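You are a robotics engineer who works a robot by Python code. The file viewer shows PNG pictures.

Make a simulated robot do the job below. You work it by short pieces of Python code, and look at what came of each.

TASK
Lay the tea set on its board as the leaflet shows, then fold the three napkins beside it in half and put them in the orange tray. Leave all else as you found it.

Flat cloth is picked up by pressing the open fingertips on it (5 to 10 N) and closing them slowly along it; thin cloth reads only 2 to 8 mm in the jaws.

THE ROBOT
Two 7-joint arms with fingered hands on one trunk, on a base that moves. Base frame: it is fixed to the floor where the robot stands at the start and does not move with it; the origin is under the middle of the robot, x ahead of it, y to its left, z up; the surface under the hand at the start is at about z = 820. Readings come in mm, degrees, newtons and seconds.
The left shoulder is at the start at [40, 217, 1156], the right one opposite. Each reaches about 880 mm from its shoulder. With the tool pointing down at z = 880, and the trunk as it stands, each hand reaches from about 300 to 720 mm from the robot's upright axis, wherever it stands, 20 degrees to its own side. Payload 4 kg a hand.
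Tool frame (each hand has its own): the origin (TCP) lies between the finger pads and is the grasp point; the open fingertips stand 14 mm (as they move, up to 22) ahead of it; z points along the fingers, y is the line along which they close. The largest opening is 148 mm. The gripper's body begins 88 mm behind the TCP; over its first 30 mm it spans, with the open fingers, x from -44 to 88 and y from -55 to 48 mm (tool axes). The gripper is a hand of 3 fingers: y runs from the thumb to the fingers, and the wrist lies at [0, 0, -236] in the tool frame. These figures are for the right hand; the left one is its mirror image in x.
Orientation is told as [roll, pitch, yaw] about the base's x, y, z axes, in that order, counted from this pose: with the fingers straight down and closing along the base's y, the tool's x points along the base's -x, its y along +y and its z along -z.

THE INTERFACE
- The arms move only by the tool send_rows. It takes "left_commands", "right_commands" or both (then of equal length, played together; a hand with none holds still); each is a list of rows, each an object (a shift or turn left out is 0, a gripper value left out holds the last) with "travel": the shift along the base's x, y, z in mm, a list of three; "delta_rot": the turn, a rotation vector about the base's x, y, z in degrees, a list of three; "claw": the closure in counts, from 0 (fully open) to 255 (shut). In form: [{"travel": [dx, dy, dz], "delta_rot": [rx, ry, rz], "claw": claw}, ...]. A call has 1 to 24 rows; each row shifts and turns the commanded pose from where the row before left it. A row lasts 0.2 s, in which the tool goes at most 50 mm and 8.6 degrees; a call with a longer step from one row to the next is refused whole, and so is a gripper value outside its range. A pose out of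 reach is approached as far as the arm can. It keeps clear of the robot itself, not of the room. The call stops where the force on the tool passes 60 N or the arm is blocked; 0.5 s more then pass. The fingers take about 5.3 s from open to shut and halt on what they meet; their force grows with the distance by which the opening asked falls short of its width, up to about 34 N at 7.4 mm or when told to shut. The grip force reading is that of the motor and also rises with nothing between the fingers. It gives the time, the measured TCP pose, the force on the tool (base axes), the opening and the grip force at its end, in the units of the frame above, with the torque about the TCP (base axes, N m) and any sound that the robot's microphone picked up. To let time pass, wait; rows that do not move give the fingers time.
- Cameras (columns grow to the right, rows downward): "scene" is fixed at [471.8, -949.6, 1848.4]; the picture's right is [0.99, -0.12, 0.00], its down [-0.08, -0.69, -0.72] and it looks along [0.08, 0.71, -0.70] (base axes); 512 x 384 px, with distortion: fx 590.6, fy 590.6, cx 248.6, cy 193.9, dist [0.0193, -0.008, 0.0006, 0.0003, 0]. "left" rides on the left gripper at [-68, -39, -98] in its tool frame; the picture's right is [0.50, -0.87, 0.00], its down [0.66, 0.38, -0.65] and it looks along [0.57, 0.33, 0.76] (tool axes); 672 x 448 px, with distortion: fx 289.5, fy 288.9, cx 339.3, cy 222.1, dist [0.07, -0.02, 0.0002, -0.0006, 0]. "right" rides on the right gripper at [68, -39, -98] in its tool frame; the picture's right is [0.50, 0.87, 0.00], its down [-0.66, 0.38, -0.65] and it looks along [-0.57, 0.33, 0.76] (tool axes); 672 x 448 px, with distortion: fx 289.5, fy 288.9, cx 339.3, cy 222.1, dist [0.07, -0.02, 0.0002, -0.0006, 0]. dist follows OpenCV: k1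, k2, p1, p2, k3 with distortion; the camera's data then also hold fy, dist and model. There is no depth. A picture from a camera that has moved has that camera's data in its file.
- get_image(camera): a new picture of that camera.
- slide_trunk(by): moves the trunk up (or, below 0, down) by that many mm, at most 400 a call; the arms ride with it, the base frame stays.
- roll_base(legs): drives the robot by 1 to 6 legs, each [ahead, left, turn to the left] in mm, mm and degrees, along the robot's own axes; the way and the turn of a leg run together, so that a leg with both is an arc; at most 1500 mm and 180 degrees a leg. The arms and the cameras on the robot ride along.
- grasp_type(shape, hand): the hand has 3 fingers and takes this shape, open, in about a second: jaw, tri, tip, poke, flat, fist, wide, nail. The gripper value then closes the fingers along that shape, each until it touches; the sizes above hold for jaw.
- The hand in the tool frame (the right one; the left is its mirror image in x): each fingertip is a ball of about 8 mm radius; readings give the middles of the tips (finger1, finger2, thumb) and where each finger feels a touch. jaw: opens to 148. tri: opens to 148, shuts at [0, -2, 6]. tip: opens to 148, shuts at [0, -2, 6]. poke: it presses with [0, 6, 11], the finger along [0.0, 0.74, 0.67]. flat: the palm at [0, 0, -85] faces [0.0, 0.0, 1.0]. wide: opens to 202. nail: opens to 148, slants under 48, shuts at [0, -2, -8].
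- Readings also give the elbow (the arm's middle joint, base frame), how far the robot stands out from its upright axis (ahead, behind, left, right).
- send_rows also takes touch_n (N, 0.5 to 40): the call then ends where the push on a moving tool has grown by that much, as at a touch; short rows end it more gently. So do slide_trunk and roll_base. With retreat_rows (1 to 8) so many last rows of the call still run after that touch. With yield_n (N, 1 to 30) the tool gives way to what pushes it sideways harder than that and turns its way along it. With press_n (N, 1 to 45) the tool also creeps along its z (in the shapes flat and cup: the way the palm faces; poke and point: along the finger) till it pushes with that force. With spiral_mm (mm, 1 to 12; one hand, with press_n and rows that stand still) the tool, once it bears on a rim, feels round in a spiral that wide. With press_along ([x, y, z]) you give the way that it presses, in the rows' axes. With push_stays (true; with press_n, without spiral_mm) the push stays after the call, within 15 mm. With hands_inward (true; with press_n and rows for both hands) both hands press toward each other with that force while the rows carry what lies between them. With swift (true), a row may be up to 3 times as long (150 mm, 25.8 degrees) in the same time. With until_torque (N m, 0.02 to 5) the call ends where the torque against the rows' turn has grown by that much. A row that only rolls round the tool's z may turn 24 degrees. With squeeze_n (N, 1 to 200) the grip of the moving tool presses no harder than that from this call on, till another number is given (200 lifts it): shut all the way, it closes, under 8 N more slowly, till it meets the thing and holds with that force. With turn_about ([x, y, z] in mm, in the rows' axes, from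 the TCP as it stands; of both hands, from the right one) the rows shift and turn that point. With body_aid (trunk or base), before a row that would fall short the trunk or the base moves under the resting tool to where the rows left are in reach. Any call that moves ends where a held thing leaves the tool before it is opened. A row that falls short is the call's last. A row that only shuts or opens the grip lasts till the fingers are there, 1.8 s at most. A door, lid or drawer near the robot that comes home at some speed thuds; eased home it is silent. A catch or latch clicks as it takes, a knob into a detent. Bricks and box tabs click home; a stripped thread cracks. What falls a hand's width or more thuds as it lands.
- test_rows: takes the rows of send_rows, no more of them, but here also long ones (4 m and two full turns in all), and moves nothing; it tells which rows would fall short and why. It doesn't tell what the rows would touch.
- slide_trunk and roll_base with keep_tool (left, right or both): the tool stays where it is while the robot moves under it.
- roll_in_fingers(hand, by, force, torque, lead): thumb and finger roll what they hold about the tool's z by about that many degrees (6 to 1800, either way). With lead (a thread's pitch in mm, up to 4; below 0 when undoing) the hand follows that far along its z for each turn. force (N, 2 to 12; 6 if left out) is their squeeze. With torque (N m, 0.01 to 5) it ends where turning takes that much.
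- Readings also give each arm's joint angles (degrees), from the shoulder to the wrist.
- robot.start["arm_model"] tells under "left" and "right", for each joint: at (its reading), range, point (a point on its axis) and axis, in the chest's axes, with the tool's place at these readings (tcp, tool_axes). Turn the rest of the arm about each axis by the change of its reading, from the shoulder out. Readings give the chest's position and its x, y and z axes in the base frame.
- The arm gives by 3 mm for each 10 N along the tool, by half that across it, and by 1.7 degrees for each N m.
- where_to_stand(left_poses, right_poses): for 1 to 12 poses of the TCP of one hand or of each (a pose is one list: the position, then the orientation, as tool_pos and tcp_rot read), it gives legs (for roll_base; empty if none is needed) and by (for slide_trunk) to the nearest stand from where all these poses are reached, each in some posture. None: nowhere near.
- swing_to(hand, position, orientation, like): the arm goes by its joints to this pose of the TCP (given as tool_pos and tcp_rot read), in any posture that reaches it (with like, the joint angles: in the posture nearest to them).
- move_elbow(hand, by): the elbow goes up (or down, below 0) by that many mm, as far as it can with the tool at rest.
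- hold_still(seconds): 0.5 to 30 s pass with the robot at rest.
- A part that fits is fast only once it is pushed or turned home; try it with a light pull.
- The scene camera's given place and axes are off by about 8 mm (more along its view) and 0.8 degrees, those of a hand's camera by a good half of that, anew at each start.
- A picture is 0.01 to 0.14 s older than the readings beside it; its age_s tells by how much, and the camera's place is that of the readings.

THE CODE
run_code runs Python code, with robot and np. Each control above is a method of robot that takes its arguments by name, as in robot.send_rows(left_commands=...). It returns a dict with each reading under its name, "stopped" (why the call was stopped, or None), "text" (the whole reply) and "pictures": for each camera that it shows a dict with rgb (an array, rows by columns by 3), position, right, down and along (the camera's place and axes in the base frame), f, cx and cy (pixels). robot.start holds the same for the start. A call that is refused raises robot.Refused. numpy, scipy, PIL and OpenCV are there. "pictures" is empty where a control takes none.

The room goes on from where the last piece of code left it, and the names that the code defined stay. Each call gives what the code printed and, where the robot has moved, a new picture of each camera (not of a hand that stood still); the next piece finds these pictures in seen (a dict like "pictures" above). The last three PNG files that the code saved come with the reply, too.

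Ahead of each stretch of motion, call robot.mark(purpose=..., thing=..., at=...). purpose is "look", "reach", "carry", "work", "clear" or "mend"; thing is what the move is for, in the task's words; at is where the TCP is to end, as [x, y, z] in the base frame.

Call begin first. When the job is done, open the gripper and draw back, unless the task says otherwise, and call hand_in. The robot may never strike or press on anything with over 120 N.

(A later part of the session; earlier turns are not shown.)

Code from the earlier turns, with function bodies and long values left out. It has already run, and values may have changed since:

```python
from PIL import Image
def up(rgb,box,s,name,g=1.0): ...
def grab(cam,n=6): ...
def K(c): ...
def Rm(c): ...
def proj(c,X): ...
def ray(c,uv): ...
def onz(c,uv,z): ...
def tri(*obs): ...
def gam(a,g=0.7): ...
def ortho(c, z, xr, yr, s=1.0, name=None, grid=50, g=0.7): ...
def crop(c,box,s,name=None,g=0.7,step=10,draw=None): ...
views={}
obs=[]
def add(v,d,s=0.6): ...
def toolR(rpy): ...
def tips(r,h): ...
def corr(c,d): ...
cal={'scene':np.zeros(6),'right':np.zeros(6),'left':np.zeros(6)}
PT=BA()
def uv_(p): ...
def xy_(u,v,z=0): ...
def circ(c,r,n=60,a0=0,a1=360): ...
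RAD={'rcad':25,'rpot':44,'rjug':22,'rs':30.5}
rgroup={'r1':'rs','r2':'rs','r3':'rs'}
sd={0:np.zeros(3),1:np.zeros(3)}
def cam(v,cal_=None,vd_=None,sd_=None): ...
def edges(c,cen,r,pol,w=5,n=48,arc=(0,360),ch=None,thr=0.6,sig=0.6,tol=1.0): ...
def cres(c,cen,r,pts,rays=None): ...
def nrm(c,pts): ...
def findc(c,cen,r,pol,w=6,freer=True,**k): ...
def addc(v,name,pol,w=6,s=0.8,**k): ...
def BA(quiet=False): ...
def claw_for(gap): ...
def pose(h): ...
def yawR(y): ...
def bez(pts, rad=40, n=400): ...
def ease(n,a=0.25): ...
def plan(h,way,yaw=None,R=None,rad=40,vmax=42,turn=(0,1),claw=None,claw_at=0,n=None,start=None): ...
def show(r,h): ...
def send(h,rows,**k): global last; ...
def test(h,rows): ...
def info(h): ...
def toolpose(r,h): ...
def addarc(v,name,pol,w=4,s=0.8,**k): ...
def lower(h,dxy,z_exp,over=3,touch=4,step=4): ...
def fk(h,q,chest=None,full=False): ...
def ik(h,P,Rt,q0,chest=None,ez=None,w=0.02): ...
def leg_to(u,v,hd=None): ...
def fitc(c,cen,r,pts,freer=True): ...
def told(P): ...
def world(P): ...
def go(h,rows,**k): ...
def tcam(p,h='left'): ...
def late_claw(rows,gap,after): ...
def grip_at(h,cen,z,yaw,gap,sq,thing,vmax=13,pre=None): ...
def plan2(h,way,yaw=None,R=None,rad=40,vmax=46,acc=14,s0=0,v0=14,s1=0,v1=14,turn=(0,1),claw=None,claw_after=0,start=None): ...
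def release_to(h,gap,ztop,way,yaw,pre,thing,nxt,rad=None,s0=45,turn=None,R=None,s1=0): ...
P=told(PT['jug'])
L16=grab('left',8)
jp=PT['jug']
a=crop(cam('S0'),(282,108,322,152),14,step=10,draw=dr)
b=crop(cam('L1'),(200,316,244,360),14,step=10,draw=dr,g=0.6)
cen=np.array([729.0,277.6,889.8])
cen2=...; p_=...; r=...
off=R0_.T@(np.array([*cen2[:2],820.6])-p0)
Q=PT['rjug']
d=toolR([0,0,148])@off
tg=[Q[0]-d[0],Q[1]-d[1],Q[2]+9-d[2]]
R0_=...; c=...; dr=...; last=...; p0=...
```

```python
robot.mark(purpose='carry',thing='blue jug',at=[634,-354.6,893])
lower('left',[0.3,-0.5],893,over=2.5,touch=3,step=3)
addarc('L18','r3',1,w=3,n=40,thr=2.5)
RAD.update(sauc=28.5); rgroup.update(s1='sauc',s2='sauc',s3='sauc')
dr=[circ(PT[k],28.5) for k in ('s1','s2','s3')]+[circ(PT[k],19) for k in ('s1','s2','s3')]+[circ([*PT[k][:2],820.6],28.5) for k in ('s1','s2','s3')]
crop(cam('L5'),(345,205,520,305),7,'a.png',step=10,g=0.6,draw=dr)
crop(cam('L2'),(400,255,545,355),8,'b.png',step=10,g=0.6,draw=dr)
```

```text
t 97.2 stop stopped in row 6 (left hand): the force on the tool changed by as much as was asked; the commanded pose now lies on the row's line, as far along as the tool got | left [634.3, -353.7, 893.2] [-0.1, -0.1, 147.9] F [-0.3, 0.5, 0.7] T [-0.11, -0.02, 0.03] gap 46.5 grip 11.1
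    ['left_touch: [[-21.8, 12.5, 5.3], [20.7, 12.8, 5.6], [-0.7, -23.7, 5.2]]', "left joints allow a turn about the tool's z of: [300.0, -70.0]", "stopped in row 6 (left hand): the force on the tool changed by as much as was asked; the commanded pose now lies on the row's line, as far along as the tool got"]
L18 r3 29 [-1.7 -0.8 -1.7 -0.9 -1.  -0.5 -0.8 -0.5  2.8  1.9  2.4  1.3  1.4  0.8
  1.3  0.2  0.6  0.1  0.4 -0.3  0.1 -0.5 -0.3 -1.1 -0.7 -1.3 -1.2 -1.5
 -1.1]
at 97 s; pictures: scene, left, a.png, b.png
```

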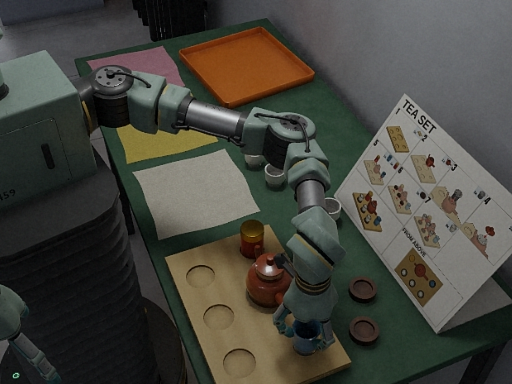

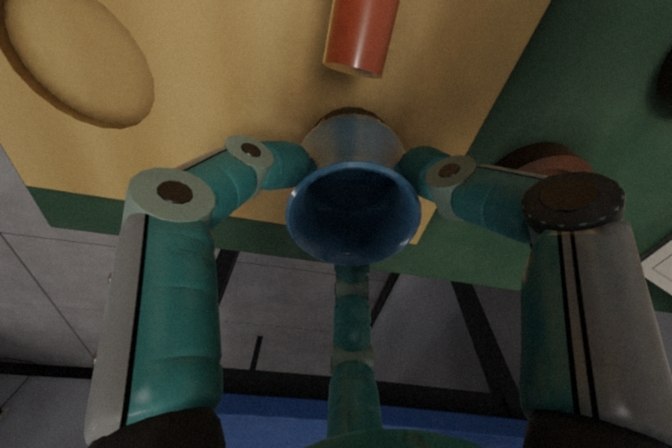

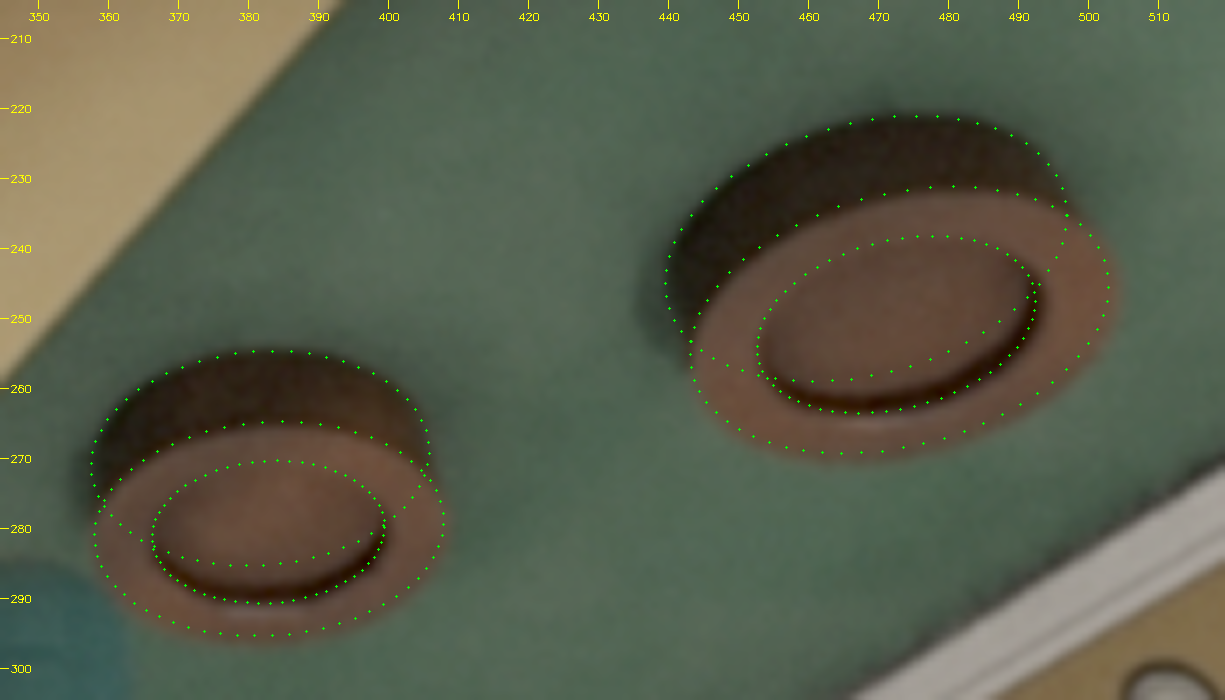

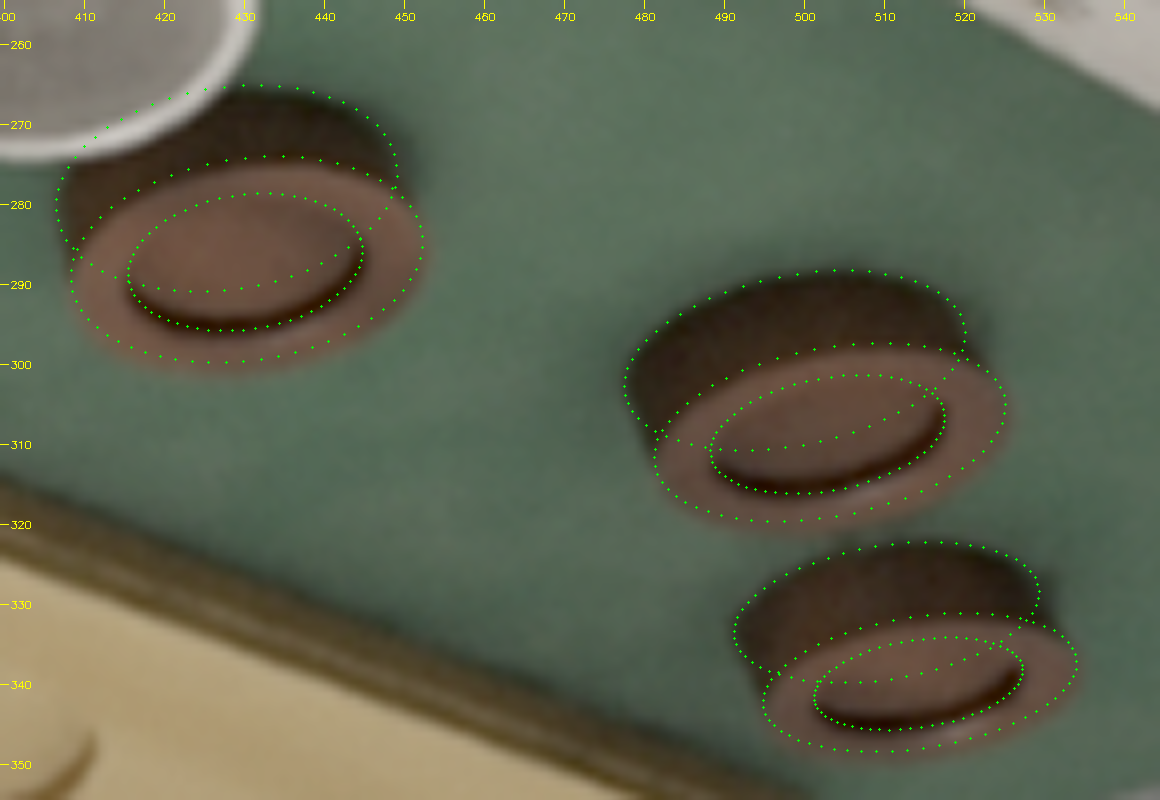

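```python
obs[:]=[o for o in obs if o[1] not in ('s1','s2','s3')]
RAD['sauc']=29
for v,ns in (('S0','123'),('L5','23'),('L2','123'),('R0','12')):
    for n in ns: addc(v,'s'+n,-1,w=2.5,ch=(1,-1,0),s=1.0)
BA(True); print([PT[k].round(1) for k in ('s1','s2','s3','r1','r2','r3')])
ch=(np.array(last['chest position']),np.array(last['chest axes']).T)
for k,y in (('s3',107),('r3',107),('s2',107),('r2',150),('s1',107),('r1',107)):
    for z in (850,985):
        q,e,ea,el=ik('left',np.array([*PT[k][:2],z]),toolR([0,0,y]),np.array([90,60,-90,90,-130,110,100.]),ez=1150); print(k,z,q.round(),round(e,1))
```

```text
S0 s1 [ 724.7 -120.3  835.3] 29.2 47 / 48 rms 0.22
S0 s2 [ 777.9 -228.8  835.3] 29.1 47 / 47 rms 0.26
S0 s3 [ 756.7 -326.9  835.3] 29.1 44 / 45 rms 0.25
L5 s2 [ 779.8 -230.2  835.3] 29.2 47 / 48 rms 0.24
L5 s3 [ 758.4 -329.3  835.3] 29.4 48 / 48 rms 0.26
L2 s1 [ 723.2 -124.6  835.3] 29.3 48 / 48 rms 0.27
L2 s2 [ 777.1 -233.5  835.3] 29.3 48 / 48 rms 0.32
L2 s3 [ 755.4 -332.6  835.3] 29.2 45 / 48 rms 0.26
R0 s1 [ 726.7 -121.7  835.3] 29.1 47 / 48 rms 0.23
R0 s2 [ 780.2 -230.2  835.3] 29.1 48 / 48 rms 0.24
  cres S5 pot2 0.84
rms 0.31 {'scene': [-2.09, -3.53, 5.37, 0.56, 0.79, 0.44], 'right': [-0.76, 0.5, -3.23, 0.11, -0.06, -0.43], 'left': [-5.35, 1.71, 2.23, 0.25, 0.14, 0.66]} sig left [0.46 0.76 0.74 0.08 0.07 0.07] stands {0: [-0.15, 0.5, -0.13], 1: [0.0, 0.0, 0.0], 2: [-0.03, 0.14, -0.06], 3: [-0.35, 0.25, -0.0]}
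Z {'board': (840.0, 1.0), 'cad': (896.4, 1.2), 'cups': (867.5, 1.0), 'hend': (881.0, 2.0), 'jug': (889.7, 1.0), 'knob': (850.4, 1.6), 'lid': (829.2, 1.4), 'pot': (894.7, 1.1), 'pot2': (909.4, 1.0), 'sauc': (837.1, 1.0), 'spout': (905.0, 10.0), 'strn': (870.6, 1.2), 'table': (820.4, 1.0)} R {'cad': 25.1, 'cup': 24.4, 'jug': 25.5, 'lid': 29.1, 'pot': 25.7, 'rcad': 26.9, 'rjug': 23.2, 'rpot': 44.7, 'rs': 31.0, 'sauc': 29.0, 'strn': 29.1}
[array([ 724.4, -121.9,  837.1]), array([ 777.6, -229.8,  837.1]), array([ 756.2, -328. ,  837.1]), array([ 440.7, -168. ,  840. ]), array([ 472.9, -273.1,  840. ]), array([ 504.9, -378.4,  840. ])]
s3 850 [  90.   43. -107.   49. -106.   91.   58.] 0.0
s3 985 [  89.   43.  -70.   50. -151.  131.   37.] 0.0
r3 850 [  90.   36. -103.   92. -118.   92.  108.] 0.0
r3 985 [  88.   36.  -75.   92. -139.  131.   88.] 0.0
s2 850 [  90.   59. -104.   67. -112.   91.   60.] 0.0
s2 985 [  88.   59.  -73.   68. -144.  131.   39.] 0.0
r2 850 [  90.   48. -103.  119. -125.   93.  166.] 0.0
r2 985 [  87.   48.  -73.  119. -132.  131.  146.] 0.0
s1 850 [  88.   79. -101.   97. -119.   92.   70.] 0.0
s1 985 [  85.   79.  -72.   98. -136.  130.   51.] 0.0
r1 850 [  90.   57. -108.  141. -132.   94.  136.] 0.0
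r1 985 [  86.   57.  -69.  141. -123.  129.  119.] 0.0
at 97 s; pictures: none, as the robot has not moved
```

```python
def look(name,z,r,pol,ch=None,w=6,save='a.png',**k):
    L=grab('left',6); c=tcam(L); P=told([*PT[name][:2],z])
    cen,rr,p_,e=findc(c,P,r,pol,w=w,ch=ch,thr=0.5,**k); print('look',name,'prior',P.round(1),'seen',cen.round(1),round(rr,1),len(p_))
    crop(c,(250,30,450,230),3,save,step=20,g=0.55,draw=[circ(cen,rr)])
    return cen if np.linalg.norm(cen-P)<4 and abs(rr-r)<1.5 else None
P=told(PT['s3']); tg=[P[0],P[1],893]
if release_to('left',78,950,[[P[0]-5,P[1],950],tg],107,84,'blue jug','saucer',rad=[25,50],s1=0):
    info('left'); cen=look('s3',837.1,29,-1,(1,-1,0))
    if cen is not None and grip_at('left',cen,840,107,44,10,'saucer'):
        La=grab('left',6); c=tcam(La)
        cen2,r,p_,e=findc(c,cen,19,1,w=5,thr=0.5); print(cen2,r,len(p_))
        crop(c,(250,90,450,290),4,'b.png',step=10,g=0.5,draw=[circ(cen2,r),circ(cen2,29)])
```

```text
t 98.5 stop None | left [634.4, -353.5, 893.3] [0.0, 0.0, 147.9] F [-0.3, 0.5, 0.6] T [-0.09, -0.04, 0.03] gap 77.2 grip 0.1
    ["left joints allow a turn about the tool's z of: [300.0, -70.0]"]
10
t 101.1 stop None | left [756.7, -328.9, 892.3] [0.2, -0.1, 107.3] F [0.0, 0.0, 0.8] T [-0.01, -0.01, 0.01] gap 83.4 grip 0.1
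    ["left joints allow a turn about the tool's z of: [230.0, -130.0]"]
joints [86.8, 45.1, -88.3, 52.8, -125.3, 106.8, 53.6] elbow [632.0, -74.0, 1142.0] tips [[-43.1, 25.3, 5.9], [42.5, 25.1, 6.4], [0.7, -49.2, 5.7]] chest [85.3, -5.3, 1155.6]
look s3 prior [ 756.6 -328.2  837.1] seen [ 756.7 -328.8  837.1] 29.0 45
t 102.5 stop None | left [757.9, -327.7, 839.9] [-0.2, 0.0, 106.8] F [-0.2, 0.2, 0.8] T [-0.02, -0.03, 0.02] gap 83.4 grip 0.1
    ["left joints allow a turn about the tool's z of: [230.0, -130.0]"]
t 103.7 stop None | left [758.0, -327.6, 839.8] [-0.3, 0.0, 106.8] F [-0.2, 0.3, 0.8] T [-0.04, -0.04, 0.02] gap 53.9 grip 9.9
    ['left_touch: [[-25.0, 13.7, 5.3], [25.5, 16.1, 5.9], [0.9, -28.2, 5.7]]', "left joints allow a turn about the tool's z of: [230.0, -130.0]"]
joints [80.7, 44.3, -86.5, 51.2, -124.5, 100.2, 55.4] elbow [628.0, -76.0, 1113.0] tips [[-29.7, 17.8, 4.8], [29.7, 18.0, 5.2], [-0.5, -33.9, 5.2]] chest [85.4, -5.4, 1155.6]
[ 757.34602796 -329.8036917   837.1       ] 20.56412128245352 42
at 104 s; pictures: scene, left, a.png, b.png
```

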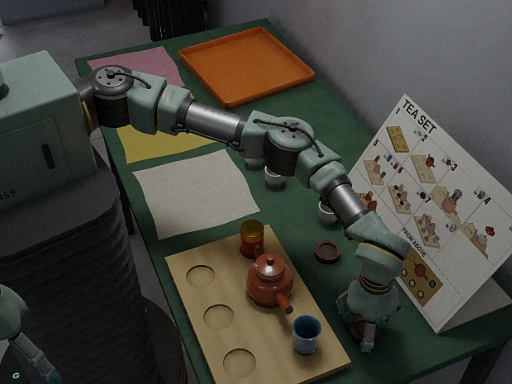

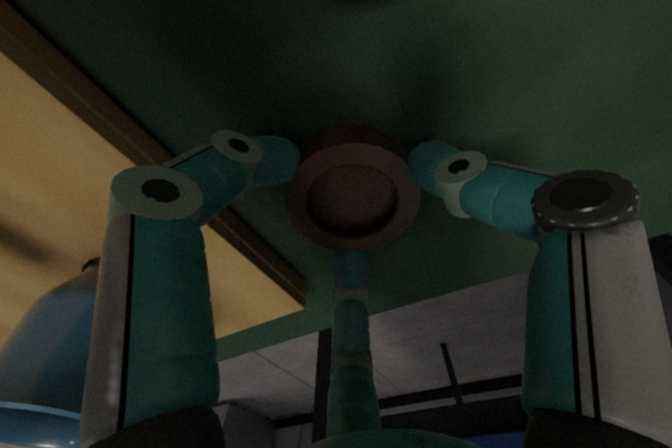

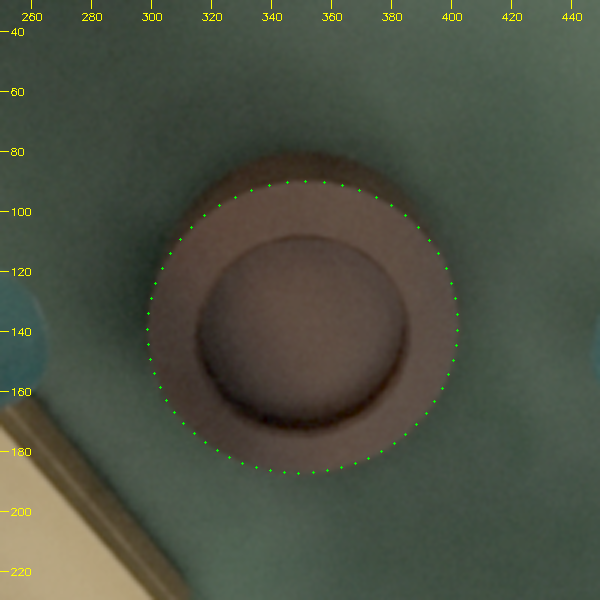

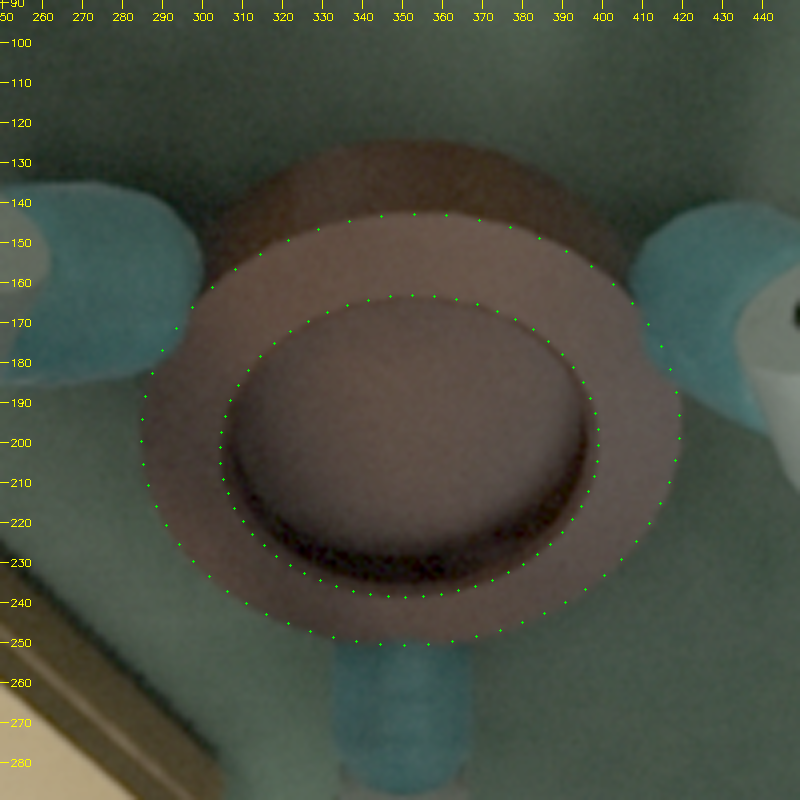

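```python
def inhand(z,r,pol,ch,guess,**k):
    L=grab('left',6); c=tcam(L); cen,rr,p_,e=findc(c,np.array([*guess[:2],z]),r,pol,w=5,ch=ch,thr=0.3,freer=False,**k)
    p0,R0_=toolpose(last,'left'); off=R0_.T@(cen-p0); print('in hand',off.round(2),len(p_)); return off
def carry(Q,zb,yaw,ztop,thing,off,hgt,via=(),rad=None,s0=0):
    # Q target centre, zb = height of the thing's bottom at the hover; off = top centre in tool frame
    p0,_=pose('left'); d=toolR([0,0,yaw])@off; tg=[Q[0]-d[0],Q[1]-d[1],zb+hgt-d[2]]
    way=[[p0[0],p0[1],ztop]]+list(via)+[[tg[0],tg[1],ztop],tg]; L=bez([p0]+way)[1]
    rows=plan2('left',way,yaw=yaw,rad=rad or [45]+[60]*len(via)+[45],vmax=40,s0=s0,v0=18,s1=35,v1=14,turn=(40/L,1-50/L))
    robot.mark(purpose='carry',thing=thing,at=tg); print(len(rows),np.round(tg,1))
    return go('left',rows)
def check_saucer(Q,yaw):
    L=grab('left',8); c=tcam(L); p0,R0_=toolpose(last,'left'); sc=p0+R0_@off; a=yaw-30
    cm,rm,p_,e=findc(c,Q,31,1,w=4,arc=(a-52,a+52),freer=False,thr=1); print('recess',cm.round(1),Q.round(1),len(p_))
    ct,rb,p_,e=findc(c,sc,29,-1,w=3,freer=False,thr=1,ch=(1,-1,0),arc=(a+70,a+290)); print('top',ct.round(1),sc.round(1),len(p_))
    crop(c,(260,80,440,270),5,'a.png',step=10,g=0.55,draw=[circ(cm,31),circ(ct,29),circ(ct-[0,0,16.7],29)])
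    return cm,ct
off=inhand(837.1,29,-1,(1,-1,0),cen2)
Q=told(PT['r3'])
if carry(Q,848,107,950,'saucer',off,16.7):
    info('left'); cm,ct=check_saucer(Q,107)
```

```text
in hand [1.94 1.17 2.69] 29
15 [ 505.8 -376.5  867.4]
t 107.2 stop None | left [505.2, -376.6, 868.0] [0.1, 0.3, 106.8] F [-0.2, 0.3, 0.2] T [-0.05, -0.04, 0.03] gap 54.2 grip 10.0
    ['left_touch: [[-25.3, 13.6, 5.7], [24.6, 16.0, 6.1], [0.9, -27.4, 5.7]]', "left joints allow a turn about the tool's z of: [280.0, -90.0]"]
joints [80.3, 37.8, -84.0, 94.5, -133.4, 109.8, 100.1] elbow [610.0, -113.0, 1108.0] tips [[-29.7, 17.8, 4.8], [29.7, 18.0, 5.2], [-0.5, -33.9, 5.2]] chest [84.7, -5.7, 1155.6]
recess [ 505.3 -378.9  840. ] [ 505.2 -378.7  840. ] 48
top [ 504.5 -379.4  865.3] [ 504.6 -378.8  865.3] 5
at 107 s; pictures: scene, left, a.png
```

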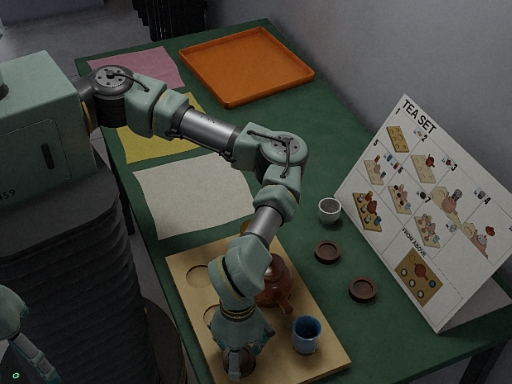

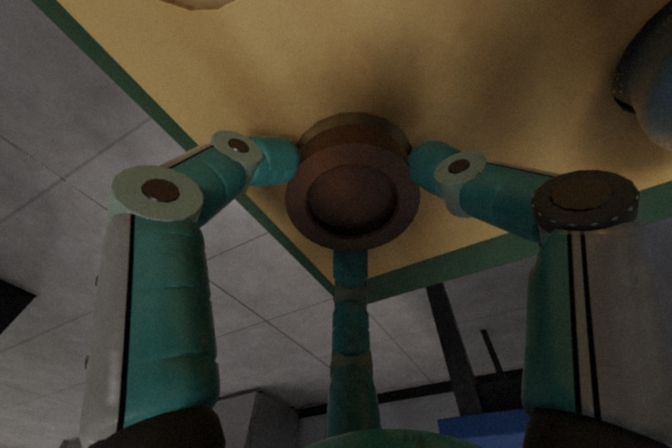

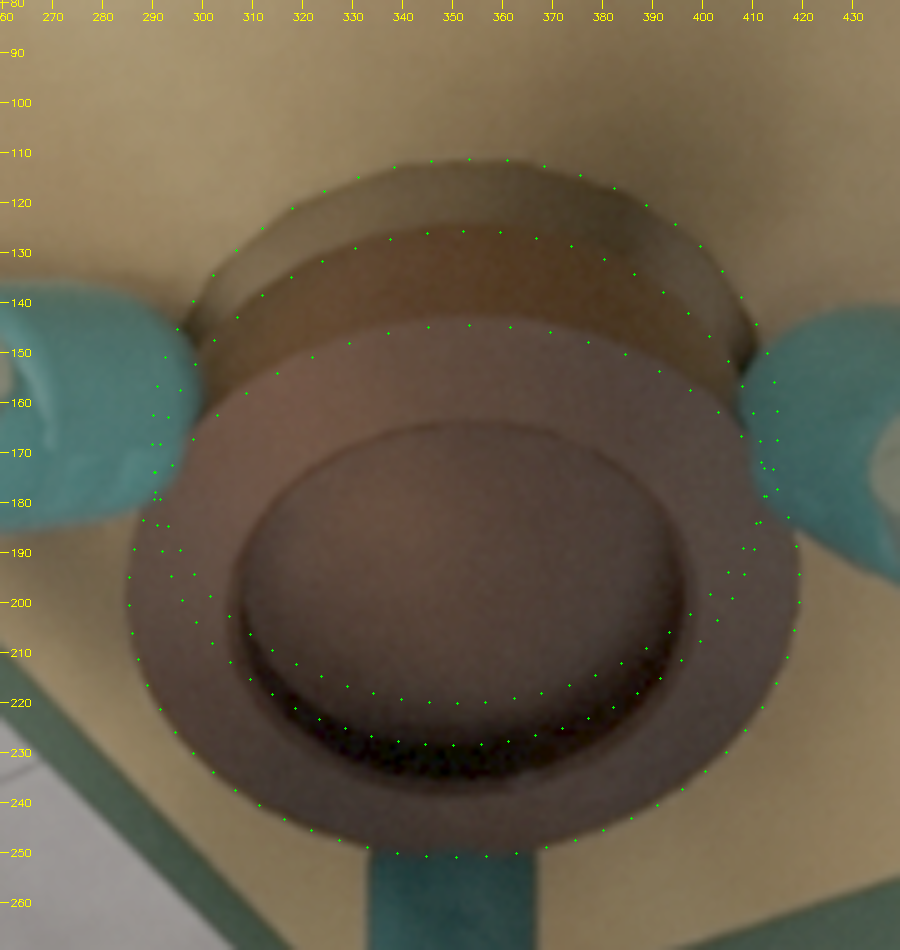

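```python
robot.mark(purpose='carry',thing='saucer',at=[505.9,-376.6,854])
lower('left',[0.7,0],854,over=1.5,touch=3,step=3)
```

```text
t 109.3 stop stopped in row 6 (left hand): the force on the tool changed by as much as was asked; the commanded pose now lies on the row's line, as far along as the tool got | left [505.5, -377.0, 855.2] [0.1, 0.3, 106.9] F [0.2, -0.9, 2.0] T [0.06, -0.03, 0.03] gap 54.2 grip 10.2
    ['left_touch: [[-25.4, 15.0, 6.4], [26.4, 14.9, 6.9], [1.8, -27.7, 5.9]]', "left joints allow a turn about the tool's z of: [280.0, -90.0]", "stopped in row 6 (left hand): the force on the tool changed by as much as was asked; the commanded pose now lies on the row's line, as far along as the tool got"]
at 109 s; pictures: scene, left
```

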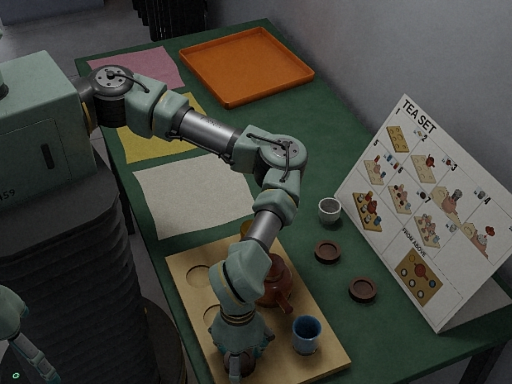

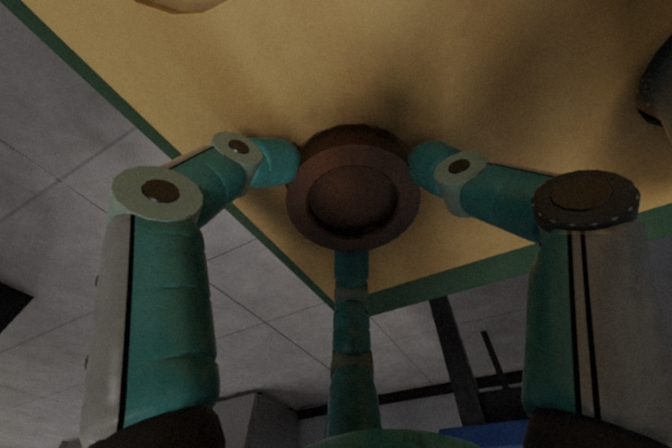

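```python
P=told(PT['s2']); tg=[P[0],P[1],893]
if release_to('left',72,955,[[P[0]-5,P[1],955],tg],85,84,'saucer','saucer',rad=[45,50],s0=20):
    info('left'); cen=look('s2',837.1,29,-1,(1,-1,0))
    Sx=grab('scene',6); crop(corr(Sx,cal['scene']),(210,330,275,384),12,'b.png',step=10,draw=[circ(PT['r3'],31),circ(PT['r3']+[0,0,11],29)])
    if cen is not None and grip_at('left',cen,840.5,85,44,10,'saucer'):
        off=inhand(837.1,29,-1,(1,-1,0),cen)
```

```text
t 110.7 stop None | left [506.4, -376.9, 855.8] [0.2, 0.2, 106.9] F [0.6, -1.1, 2.9] T [0.15, 0.04, 0.01] gap 74.7 grip 0.1
    ['left_touch: [[-42.0, 21.6, 15.9], -, -]', "left joints allow a turn about the tool's z of: [280.0, -90.0]"]
13
t 114.0 stop None | left [778.0, -229.5, 891.8] [-0.1, 0.0, 85.4] F [-0.1, -0.5, 0.7] T [0.08, 0.0, 0.02] gap 83.4 grip 0.0
    ["left joints allow a turn about the tool's z of: [210.0, -160.0]"]
joints [88.4, 61.5, -92.5, 70.4, -122.2, 103.7, 34.3] elbow [657.0, 27.0, 1150.0] tips [[-44.3, 25.1, 5.7], [42.4, 25.5, 6.1], [0.3, -50.0, 5.9]] chest [85.5, -4.7, 1155.6]
look s2 prior [ 778.  -230.1  837.1] seen [ 777.5 -230.6  837.1] 29.0 45
t 115.4 stop None | left [779.8, -230.3, 840.7] [-0.1, -0.1, 84.8] F [-0.1, 0.0, 0.5] T [0.0, -0.02, 0.02] gap 83.4 grip 0.1
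    ["left joints allow a turn about the tool's z of: [210.0, -140.0]"]
t 117.1 stop None | left [779.3, -230.7, 840.4] [-0.1, 0.0, 84.9] F [-0.3, 0.1, 0.5] T [-0.01, -0.06, 0.02] gap 54.9 grip 10.1
    ['left_touch: [[-25.7, 16.0, 6.3], [25.2, 14.3, 5.3], [-0.9, -26.7, 5.2]]', "left joints allow a turn about the tool's z of: [210.0, -140.0]"]
joints [81.5, 60.2, -90.9, 67.9, -120.3, 96.5, 36.0] elbow [655.0, 21.0, 1125.0] tips [[-30.6, 17.3, 5.2], [29.6, 15.0, 5.7], [-0.2, -32.9, 5.2]] chest [85.5, -4.8, 1155.6]
in hand [1.29 1.75 3.3 ] 27
at 117 s; pictures: scene, left, a.png, b.png
```

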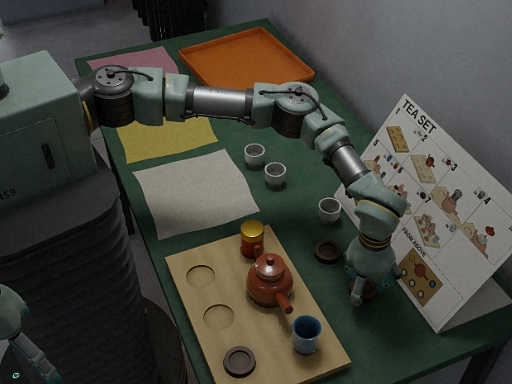

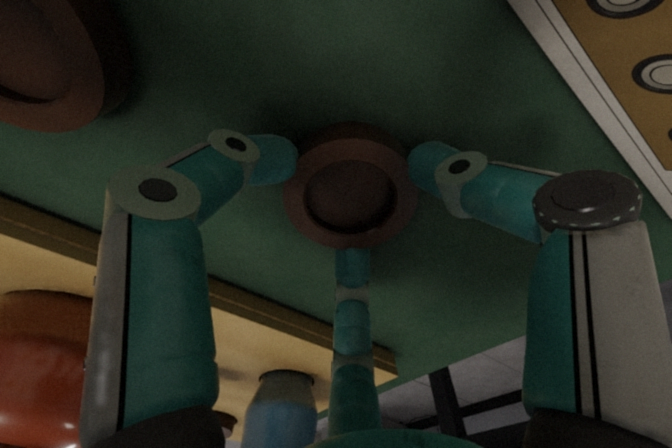

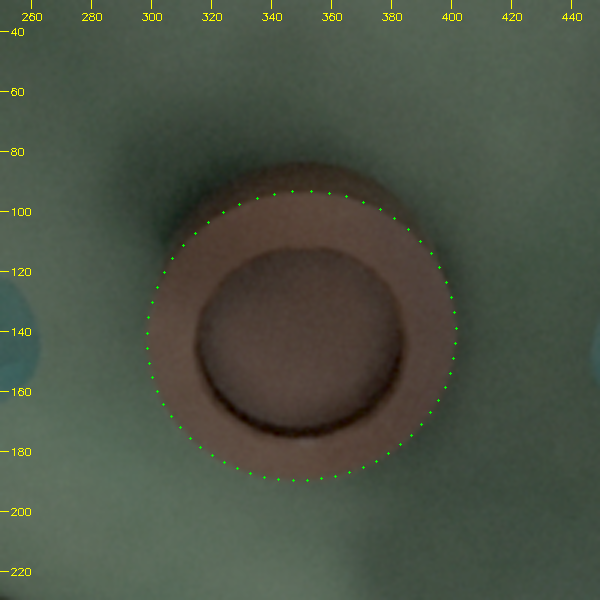

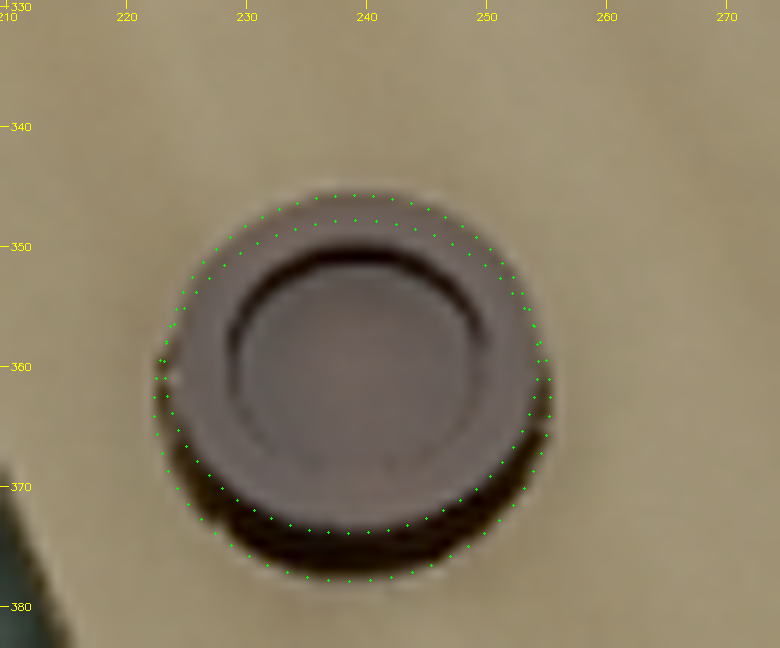

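```python
def carry(Q,zb,yaw,ztop,thing,off,hgt,via=(),rad=None,s0=0,s1=35):
    p0,_=pose('left'); d=toolR([0,0,yaw])@off; tg=[Q[0]-d[0],Q[1]-d[1],zb+hgt-d[2]]
    way=[[p0[0],p0[1],ztop]]+list(via)+[[tg[0],tg[1],ztop],tg]; L=bez([p0]+way)[1]
    rows=plan2('left',way,yaw=yaw,rad=rad or [45]+[60]*len(via)+[45],vmax=40,s0=s0,v0=18,s1=s1,v1=16,turn=(40/L,1-max(50,s1)/L))
    robot.mark(purpose='carry',thing=thing,at=tg); print(len(rows),np.round(tg,1))
    return go('left',rows)
Q=told(PT['r2'])
if carry(Q,848,77,992,'saucer',off,16.7,rad=[80,45],s1=90):
    info('left'); cm,ct=check_saucer(Q,77)
```

```text
20 [ 475.2 -272.4  868. ]
t 122.5 stop None | left [475.2, -272.5, 868.7] [0.3, -0.1, 77.0] F [-0.1, -0.1, 0.1] T [0.03, -0.02, 0.01] gap 54.2 grip 10.0
    ['left_touch: [[-26.7, 15.3, 5.5], [25.1, 14.8, 6.1], [-1.0, -26.9, 5.3]]', "left joints allow a turn about the tool's z of: [270.0, -110.0]"]
joints [80.9, 49.6, -87.5, 119.9, -131.8, 108.0, 85.2] elbow [640.0, -45.0, 1115.0] tips [[-30.6, 17.3, 5.2], [29.6, 17.8, 6.1], [-0.7, -31.8, 4.3]] chest [84.7, -5.1, 1154.3]
recess [ 472.6 -274.   840. ] [ 473.2 -273.3  840. ] 47
top [ 473.3 -273.3  865.4] [ 473.2 -273.4  865.4] 4
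at 123 s; pictures: scene, left, a.png
```

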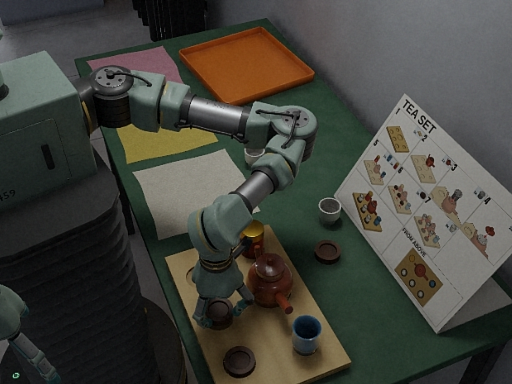

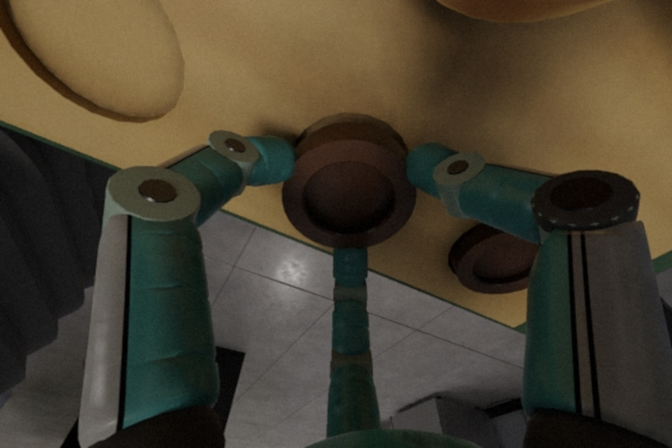

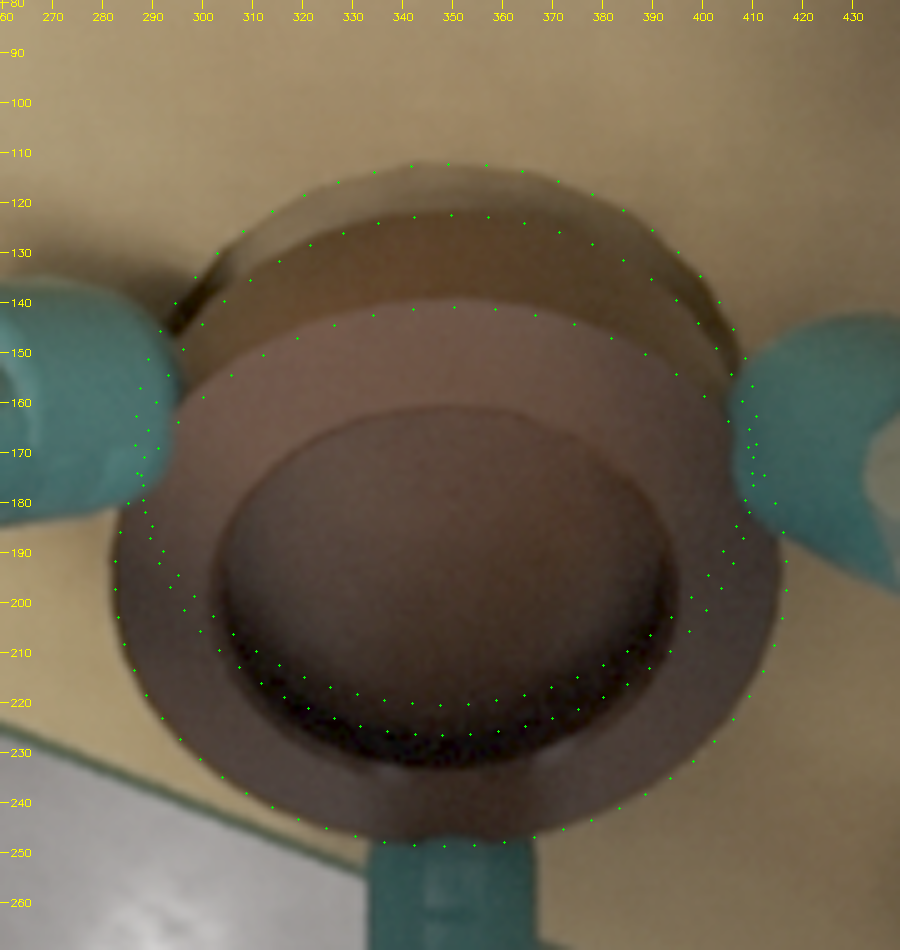

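```python
robot.mark(purpose='carry',thing='saucer',at=[474.3,-273.5,855])
lower('left',[-0.8,-0.9],855.3,over=1.0,touch=3,step=3)
def release_to(h,gap,ztop,way,yaw,pre,thing,nxt,rad=None,s0=45,turn=None,R=None,s1=0,up=0):
    p,_=pose(h)
    robot.mark(purpose='clear',thing=thing,at=[p[0],p[1],ztop])
    send(h,[dict(claw=claw_for(gap),travel=[0,0,up])] if up else [dict(claw=claw_for(gap))])
    if last[h+'_finger_gap']<gap-3: send(h,[dict(claw=claw_for(gap))])
    p,_=pose(h); way=[[p[0],p[1],ztop]]+way; L=bez([p]+way)[1]
    rows=plan2(h,way,yaw=yaw,R=R,rad=rad or [30]+[60]*(len(way)-2),s0=s0,v0=16,s1=s1,turn=turn or ((ztop-p[2]-20)/L,0.97),claw=claw_for(pre),claw_after=ztop-p[2])
    robot.mark(purpose='reach',thing=nxt,at=list(way[-1])); print(len(rows))
    return go(h,rows)
if last['left_tool_pos'][2]<857.5:
  P=told(PT['s1']); tg=[P[0],P[1],900]
  if release_to('left',70,990,[[P[0]-10,P[1]-5,990],tg],107,84,'saucer','saucer',rad=[40,60],s0=70):
    info('left'); cen=look('s1',837.1,29,-1,(1,-1,0))
    Sx=grab('scene',6); crop(corr(Sx,cal['scene']),(190,285,255,345),12,'b.png',step=10,draw=[circ(PT['r2'],31),circ(PT['r2']+[0,0,11],29)])
    if cen is not None and grip_at('left',cen,840.5,107,44,10,'saucer'):
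        off=inhand(837.1,29,-1,(1,-1,0),cen)
```

```text
t 124.1 stop None | left [474.7, -273.9, 855.3] [0.3, -0.1, 77.0] F [-0.2, -0.3, 2.4] T [0.09, -0.04, 0.02] gap 53.9 grip 9.9
    ['left_touch: [[-27.1, 16.3, 8.1], [25.0, 14.9, 6.6], [-1.6, -26.5, 4.5]]', "left joints allow a turn about the tool's z of: [270.0, -110.0]"]
t 125.8 stop None | left [474.6, -274.1, 855.7] [0.4, 0.0, 77.0] F [0.2, 0.0, 4.2] T [-0.05, 0.04, 0.01] gap 73.2 grip 0.0
    ['left_touch: [[-42.2, 21.9, 14.5], [41.4, 21.5, 14.9], -]', "left joints allow a turn about the tool's z of: [270.0, -110.0]"]
16
t 129.7 stop None | left [724.6, -121.8, 898.6] [-0.4, -0.1, 106.9] F [0.2, -0.3, 0.2] T [0.06, 0.03, 0.02] gap 82.8 grip 0.0
    ["left joints allow a turn about the tool's z of: [240.0, -110.0]"]
joints [86.7, 80.9, -89.5, 99.7, -124.9, 105.8, 64.8] elbow [648.0, 150.0, 1150.0] tips [[-42.7, 25.3, 5.6], [42.6, 25.5, 6.6], [-0.1, -50.2, 6.5]] chest [85.3, -4.0, 1154.3]
look s1 prior [ 724.7 -122.1  837.1] seen [ 724.6 -122.4  837.1] 29.0 47
t 131.5 stop None | left [726.6, -121.3, 840.1] [0.0, 0.1, 106.9] F [0.0, 0.3, 1.0] T [-0.04, -0.01, 0.02] gap 82.8 grip 0.2
    ["left joints allow a turn about the tool's z of: [240.0, -100.0]"]
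t 132.4 stop None | left [726.7, -121.5, 839.9] [0.0, 0.1, 106.9] F [-0.1, -0.1, 0.8] T [0.02, -0.02, 0.02] gap 54.6 grip 9.5
    ['left_touch: [[-26.5, 13.6, 5.1], [24.6, 15.1, 5.6], [1.2, -27.6, 6.4]]', "left joints allow a turn about the tool's z of: [240.0, -100.0]"]
joints [81.7, 79.8, -94.6, 97.5, -120.8, 92.2, 70.1] elbow [650.0, 144.0, 1140.0] tips [[-31.9, 16.0, 5.0], [29.4, 17.1, 5.5], [0.2, -33.8, 5.2]] chest [85.4, -4.0, 1155.4]
in hand [1.41 1.22 2.8 ] 39
at 132 s; pictures: scene, left, a.png, b.png
```

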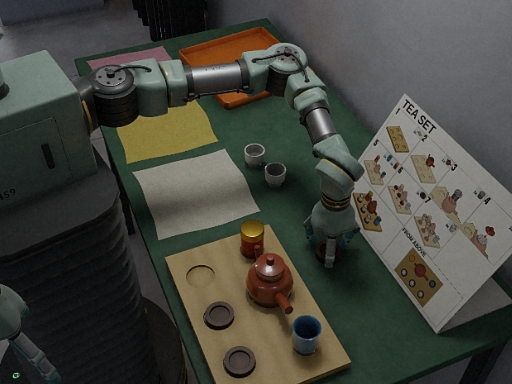

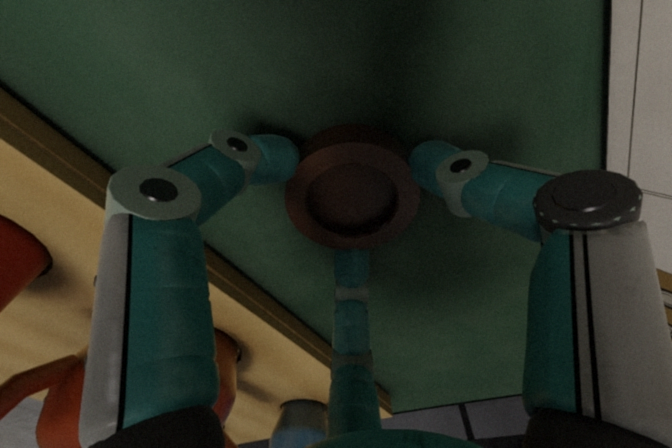

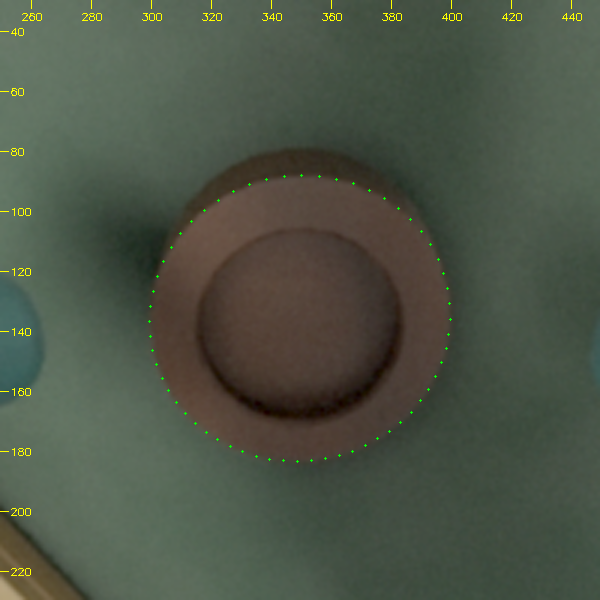

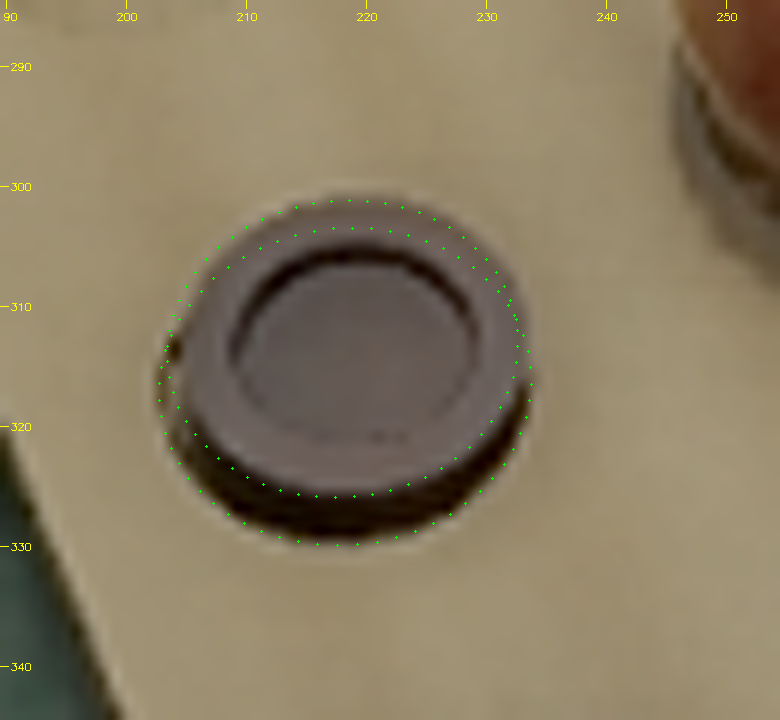

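```python
Q=told(PT['r1'])
if carry(Q,848,107,965,'saucer',off,16.7,rad=[60,45],s1=60):
    info('left'); cm,ct=check_saucer(Q,107)
    Lb=grab('left',8); c=tcam(Lb); r2=told(PT['r2']); r3=told(PT['r3'])
    crop(c,(340,150,600,380),4,'b.png',step=10,g=0.55,draw=[circ(r2,31),circ(r2+[0,0,11],29),circ(r3+[0,0,11],29)])
```

```text
17 [ 441.8 -166.6  867.5]
t 136.3 stop None | left [441.2, -166.4, 868.8] [0.1, 0.0, 107.0] F [-0.1, 0.0, 0.5] T [0.0, -0.01, 0.02] gap 53.9 grip 9.9
    ['left_touch: [[-26.4, 14.6, 3.9], [24.7, 15.0, 6.2], [1.1, -28.3, 6.2]]', "left joints allow a turn about the tool's z of: [320.0, -70.0]"]
joints [78.1, 59.2, -87.6, 143.0, -135.4, 109.6, 127.8] elbow [653.0, 16.0, 1111.0] tips [[-29.7, 17.7, 4.8], [29.4, 17.1, 5.5], [0.2, -33.8, 5.2]] chest [84.7, -4.6, 1152.9]
recess [ 440.5 -168.5  840. ] [ 441.1 -168.3  840. ] 47
top [ 441.  -167.9  866. ] [ 440.4 -168.1  866. ] 7
at 136 s; pictures: scene, left, a.png, b.png
```

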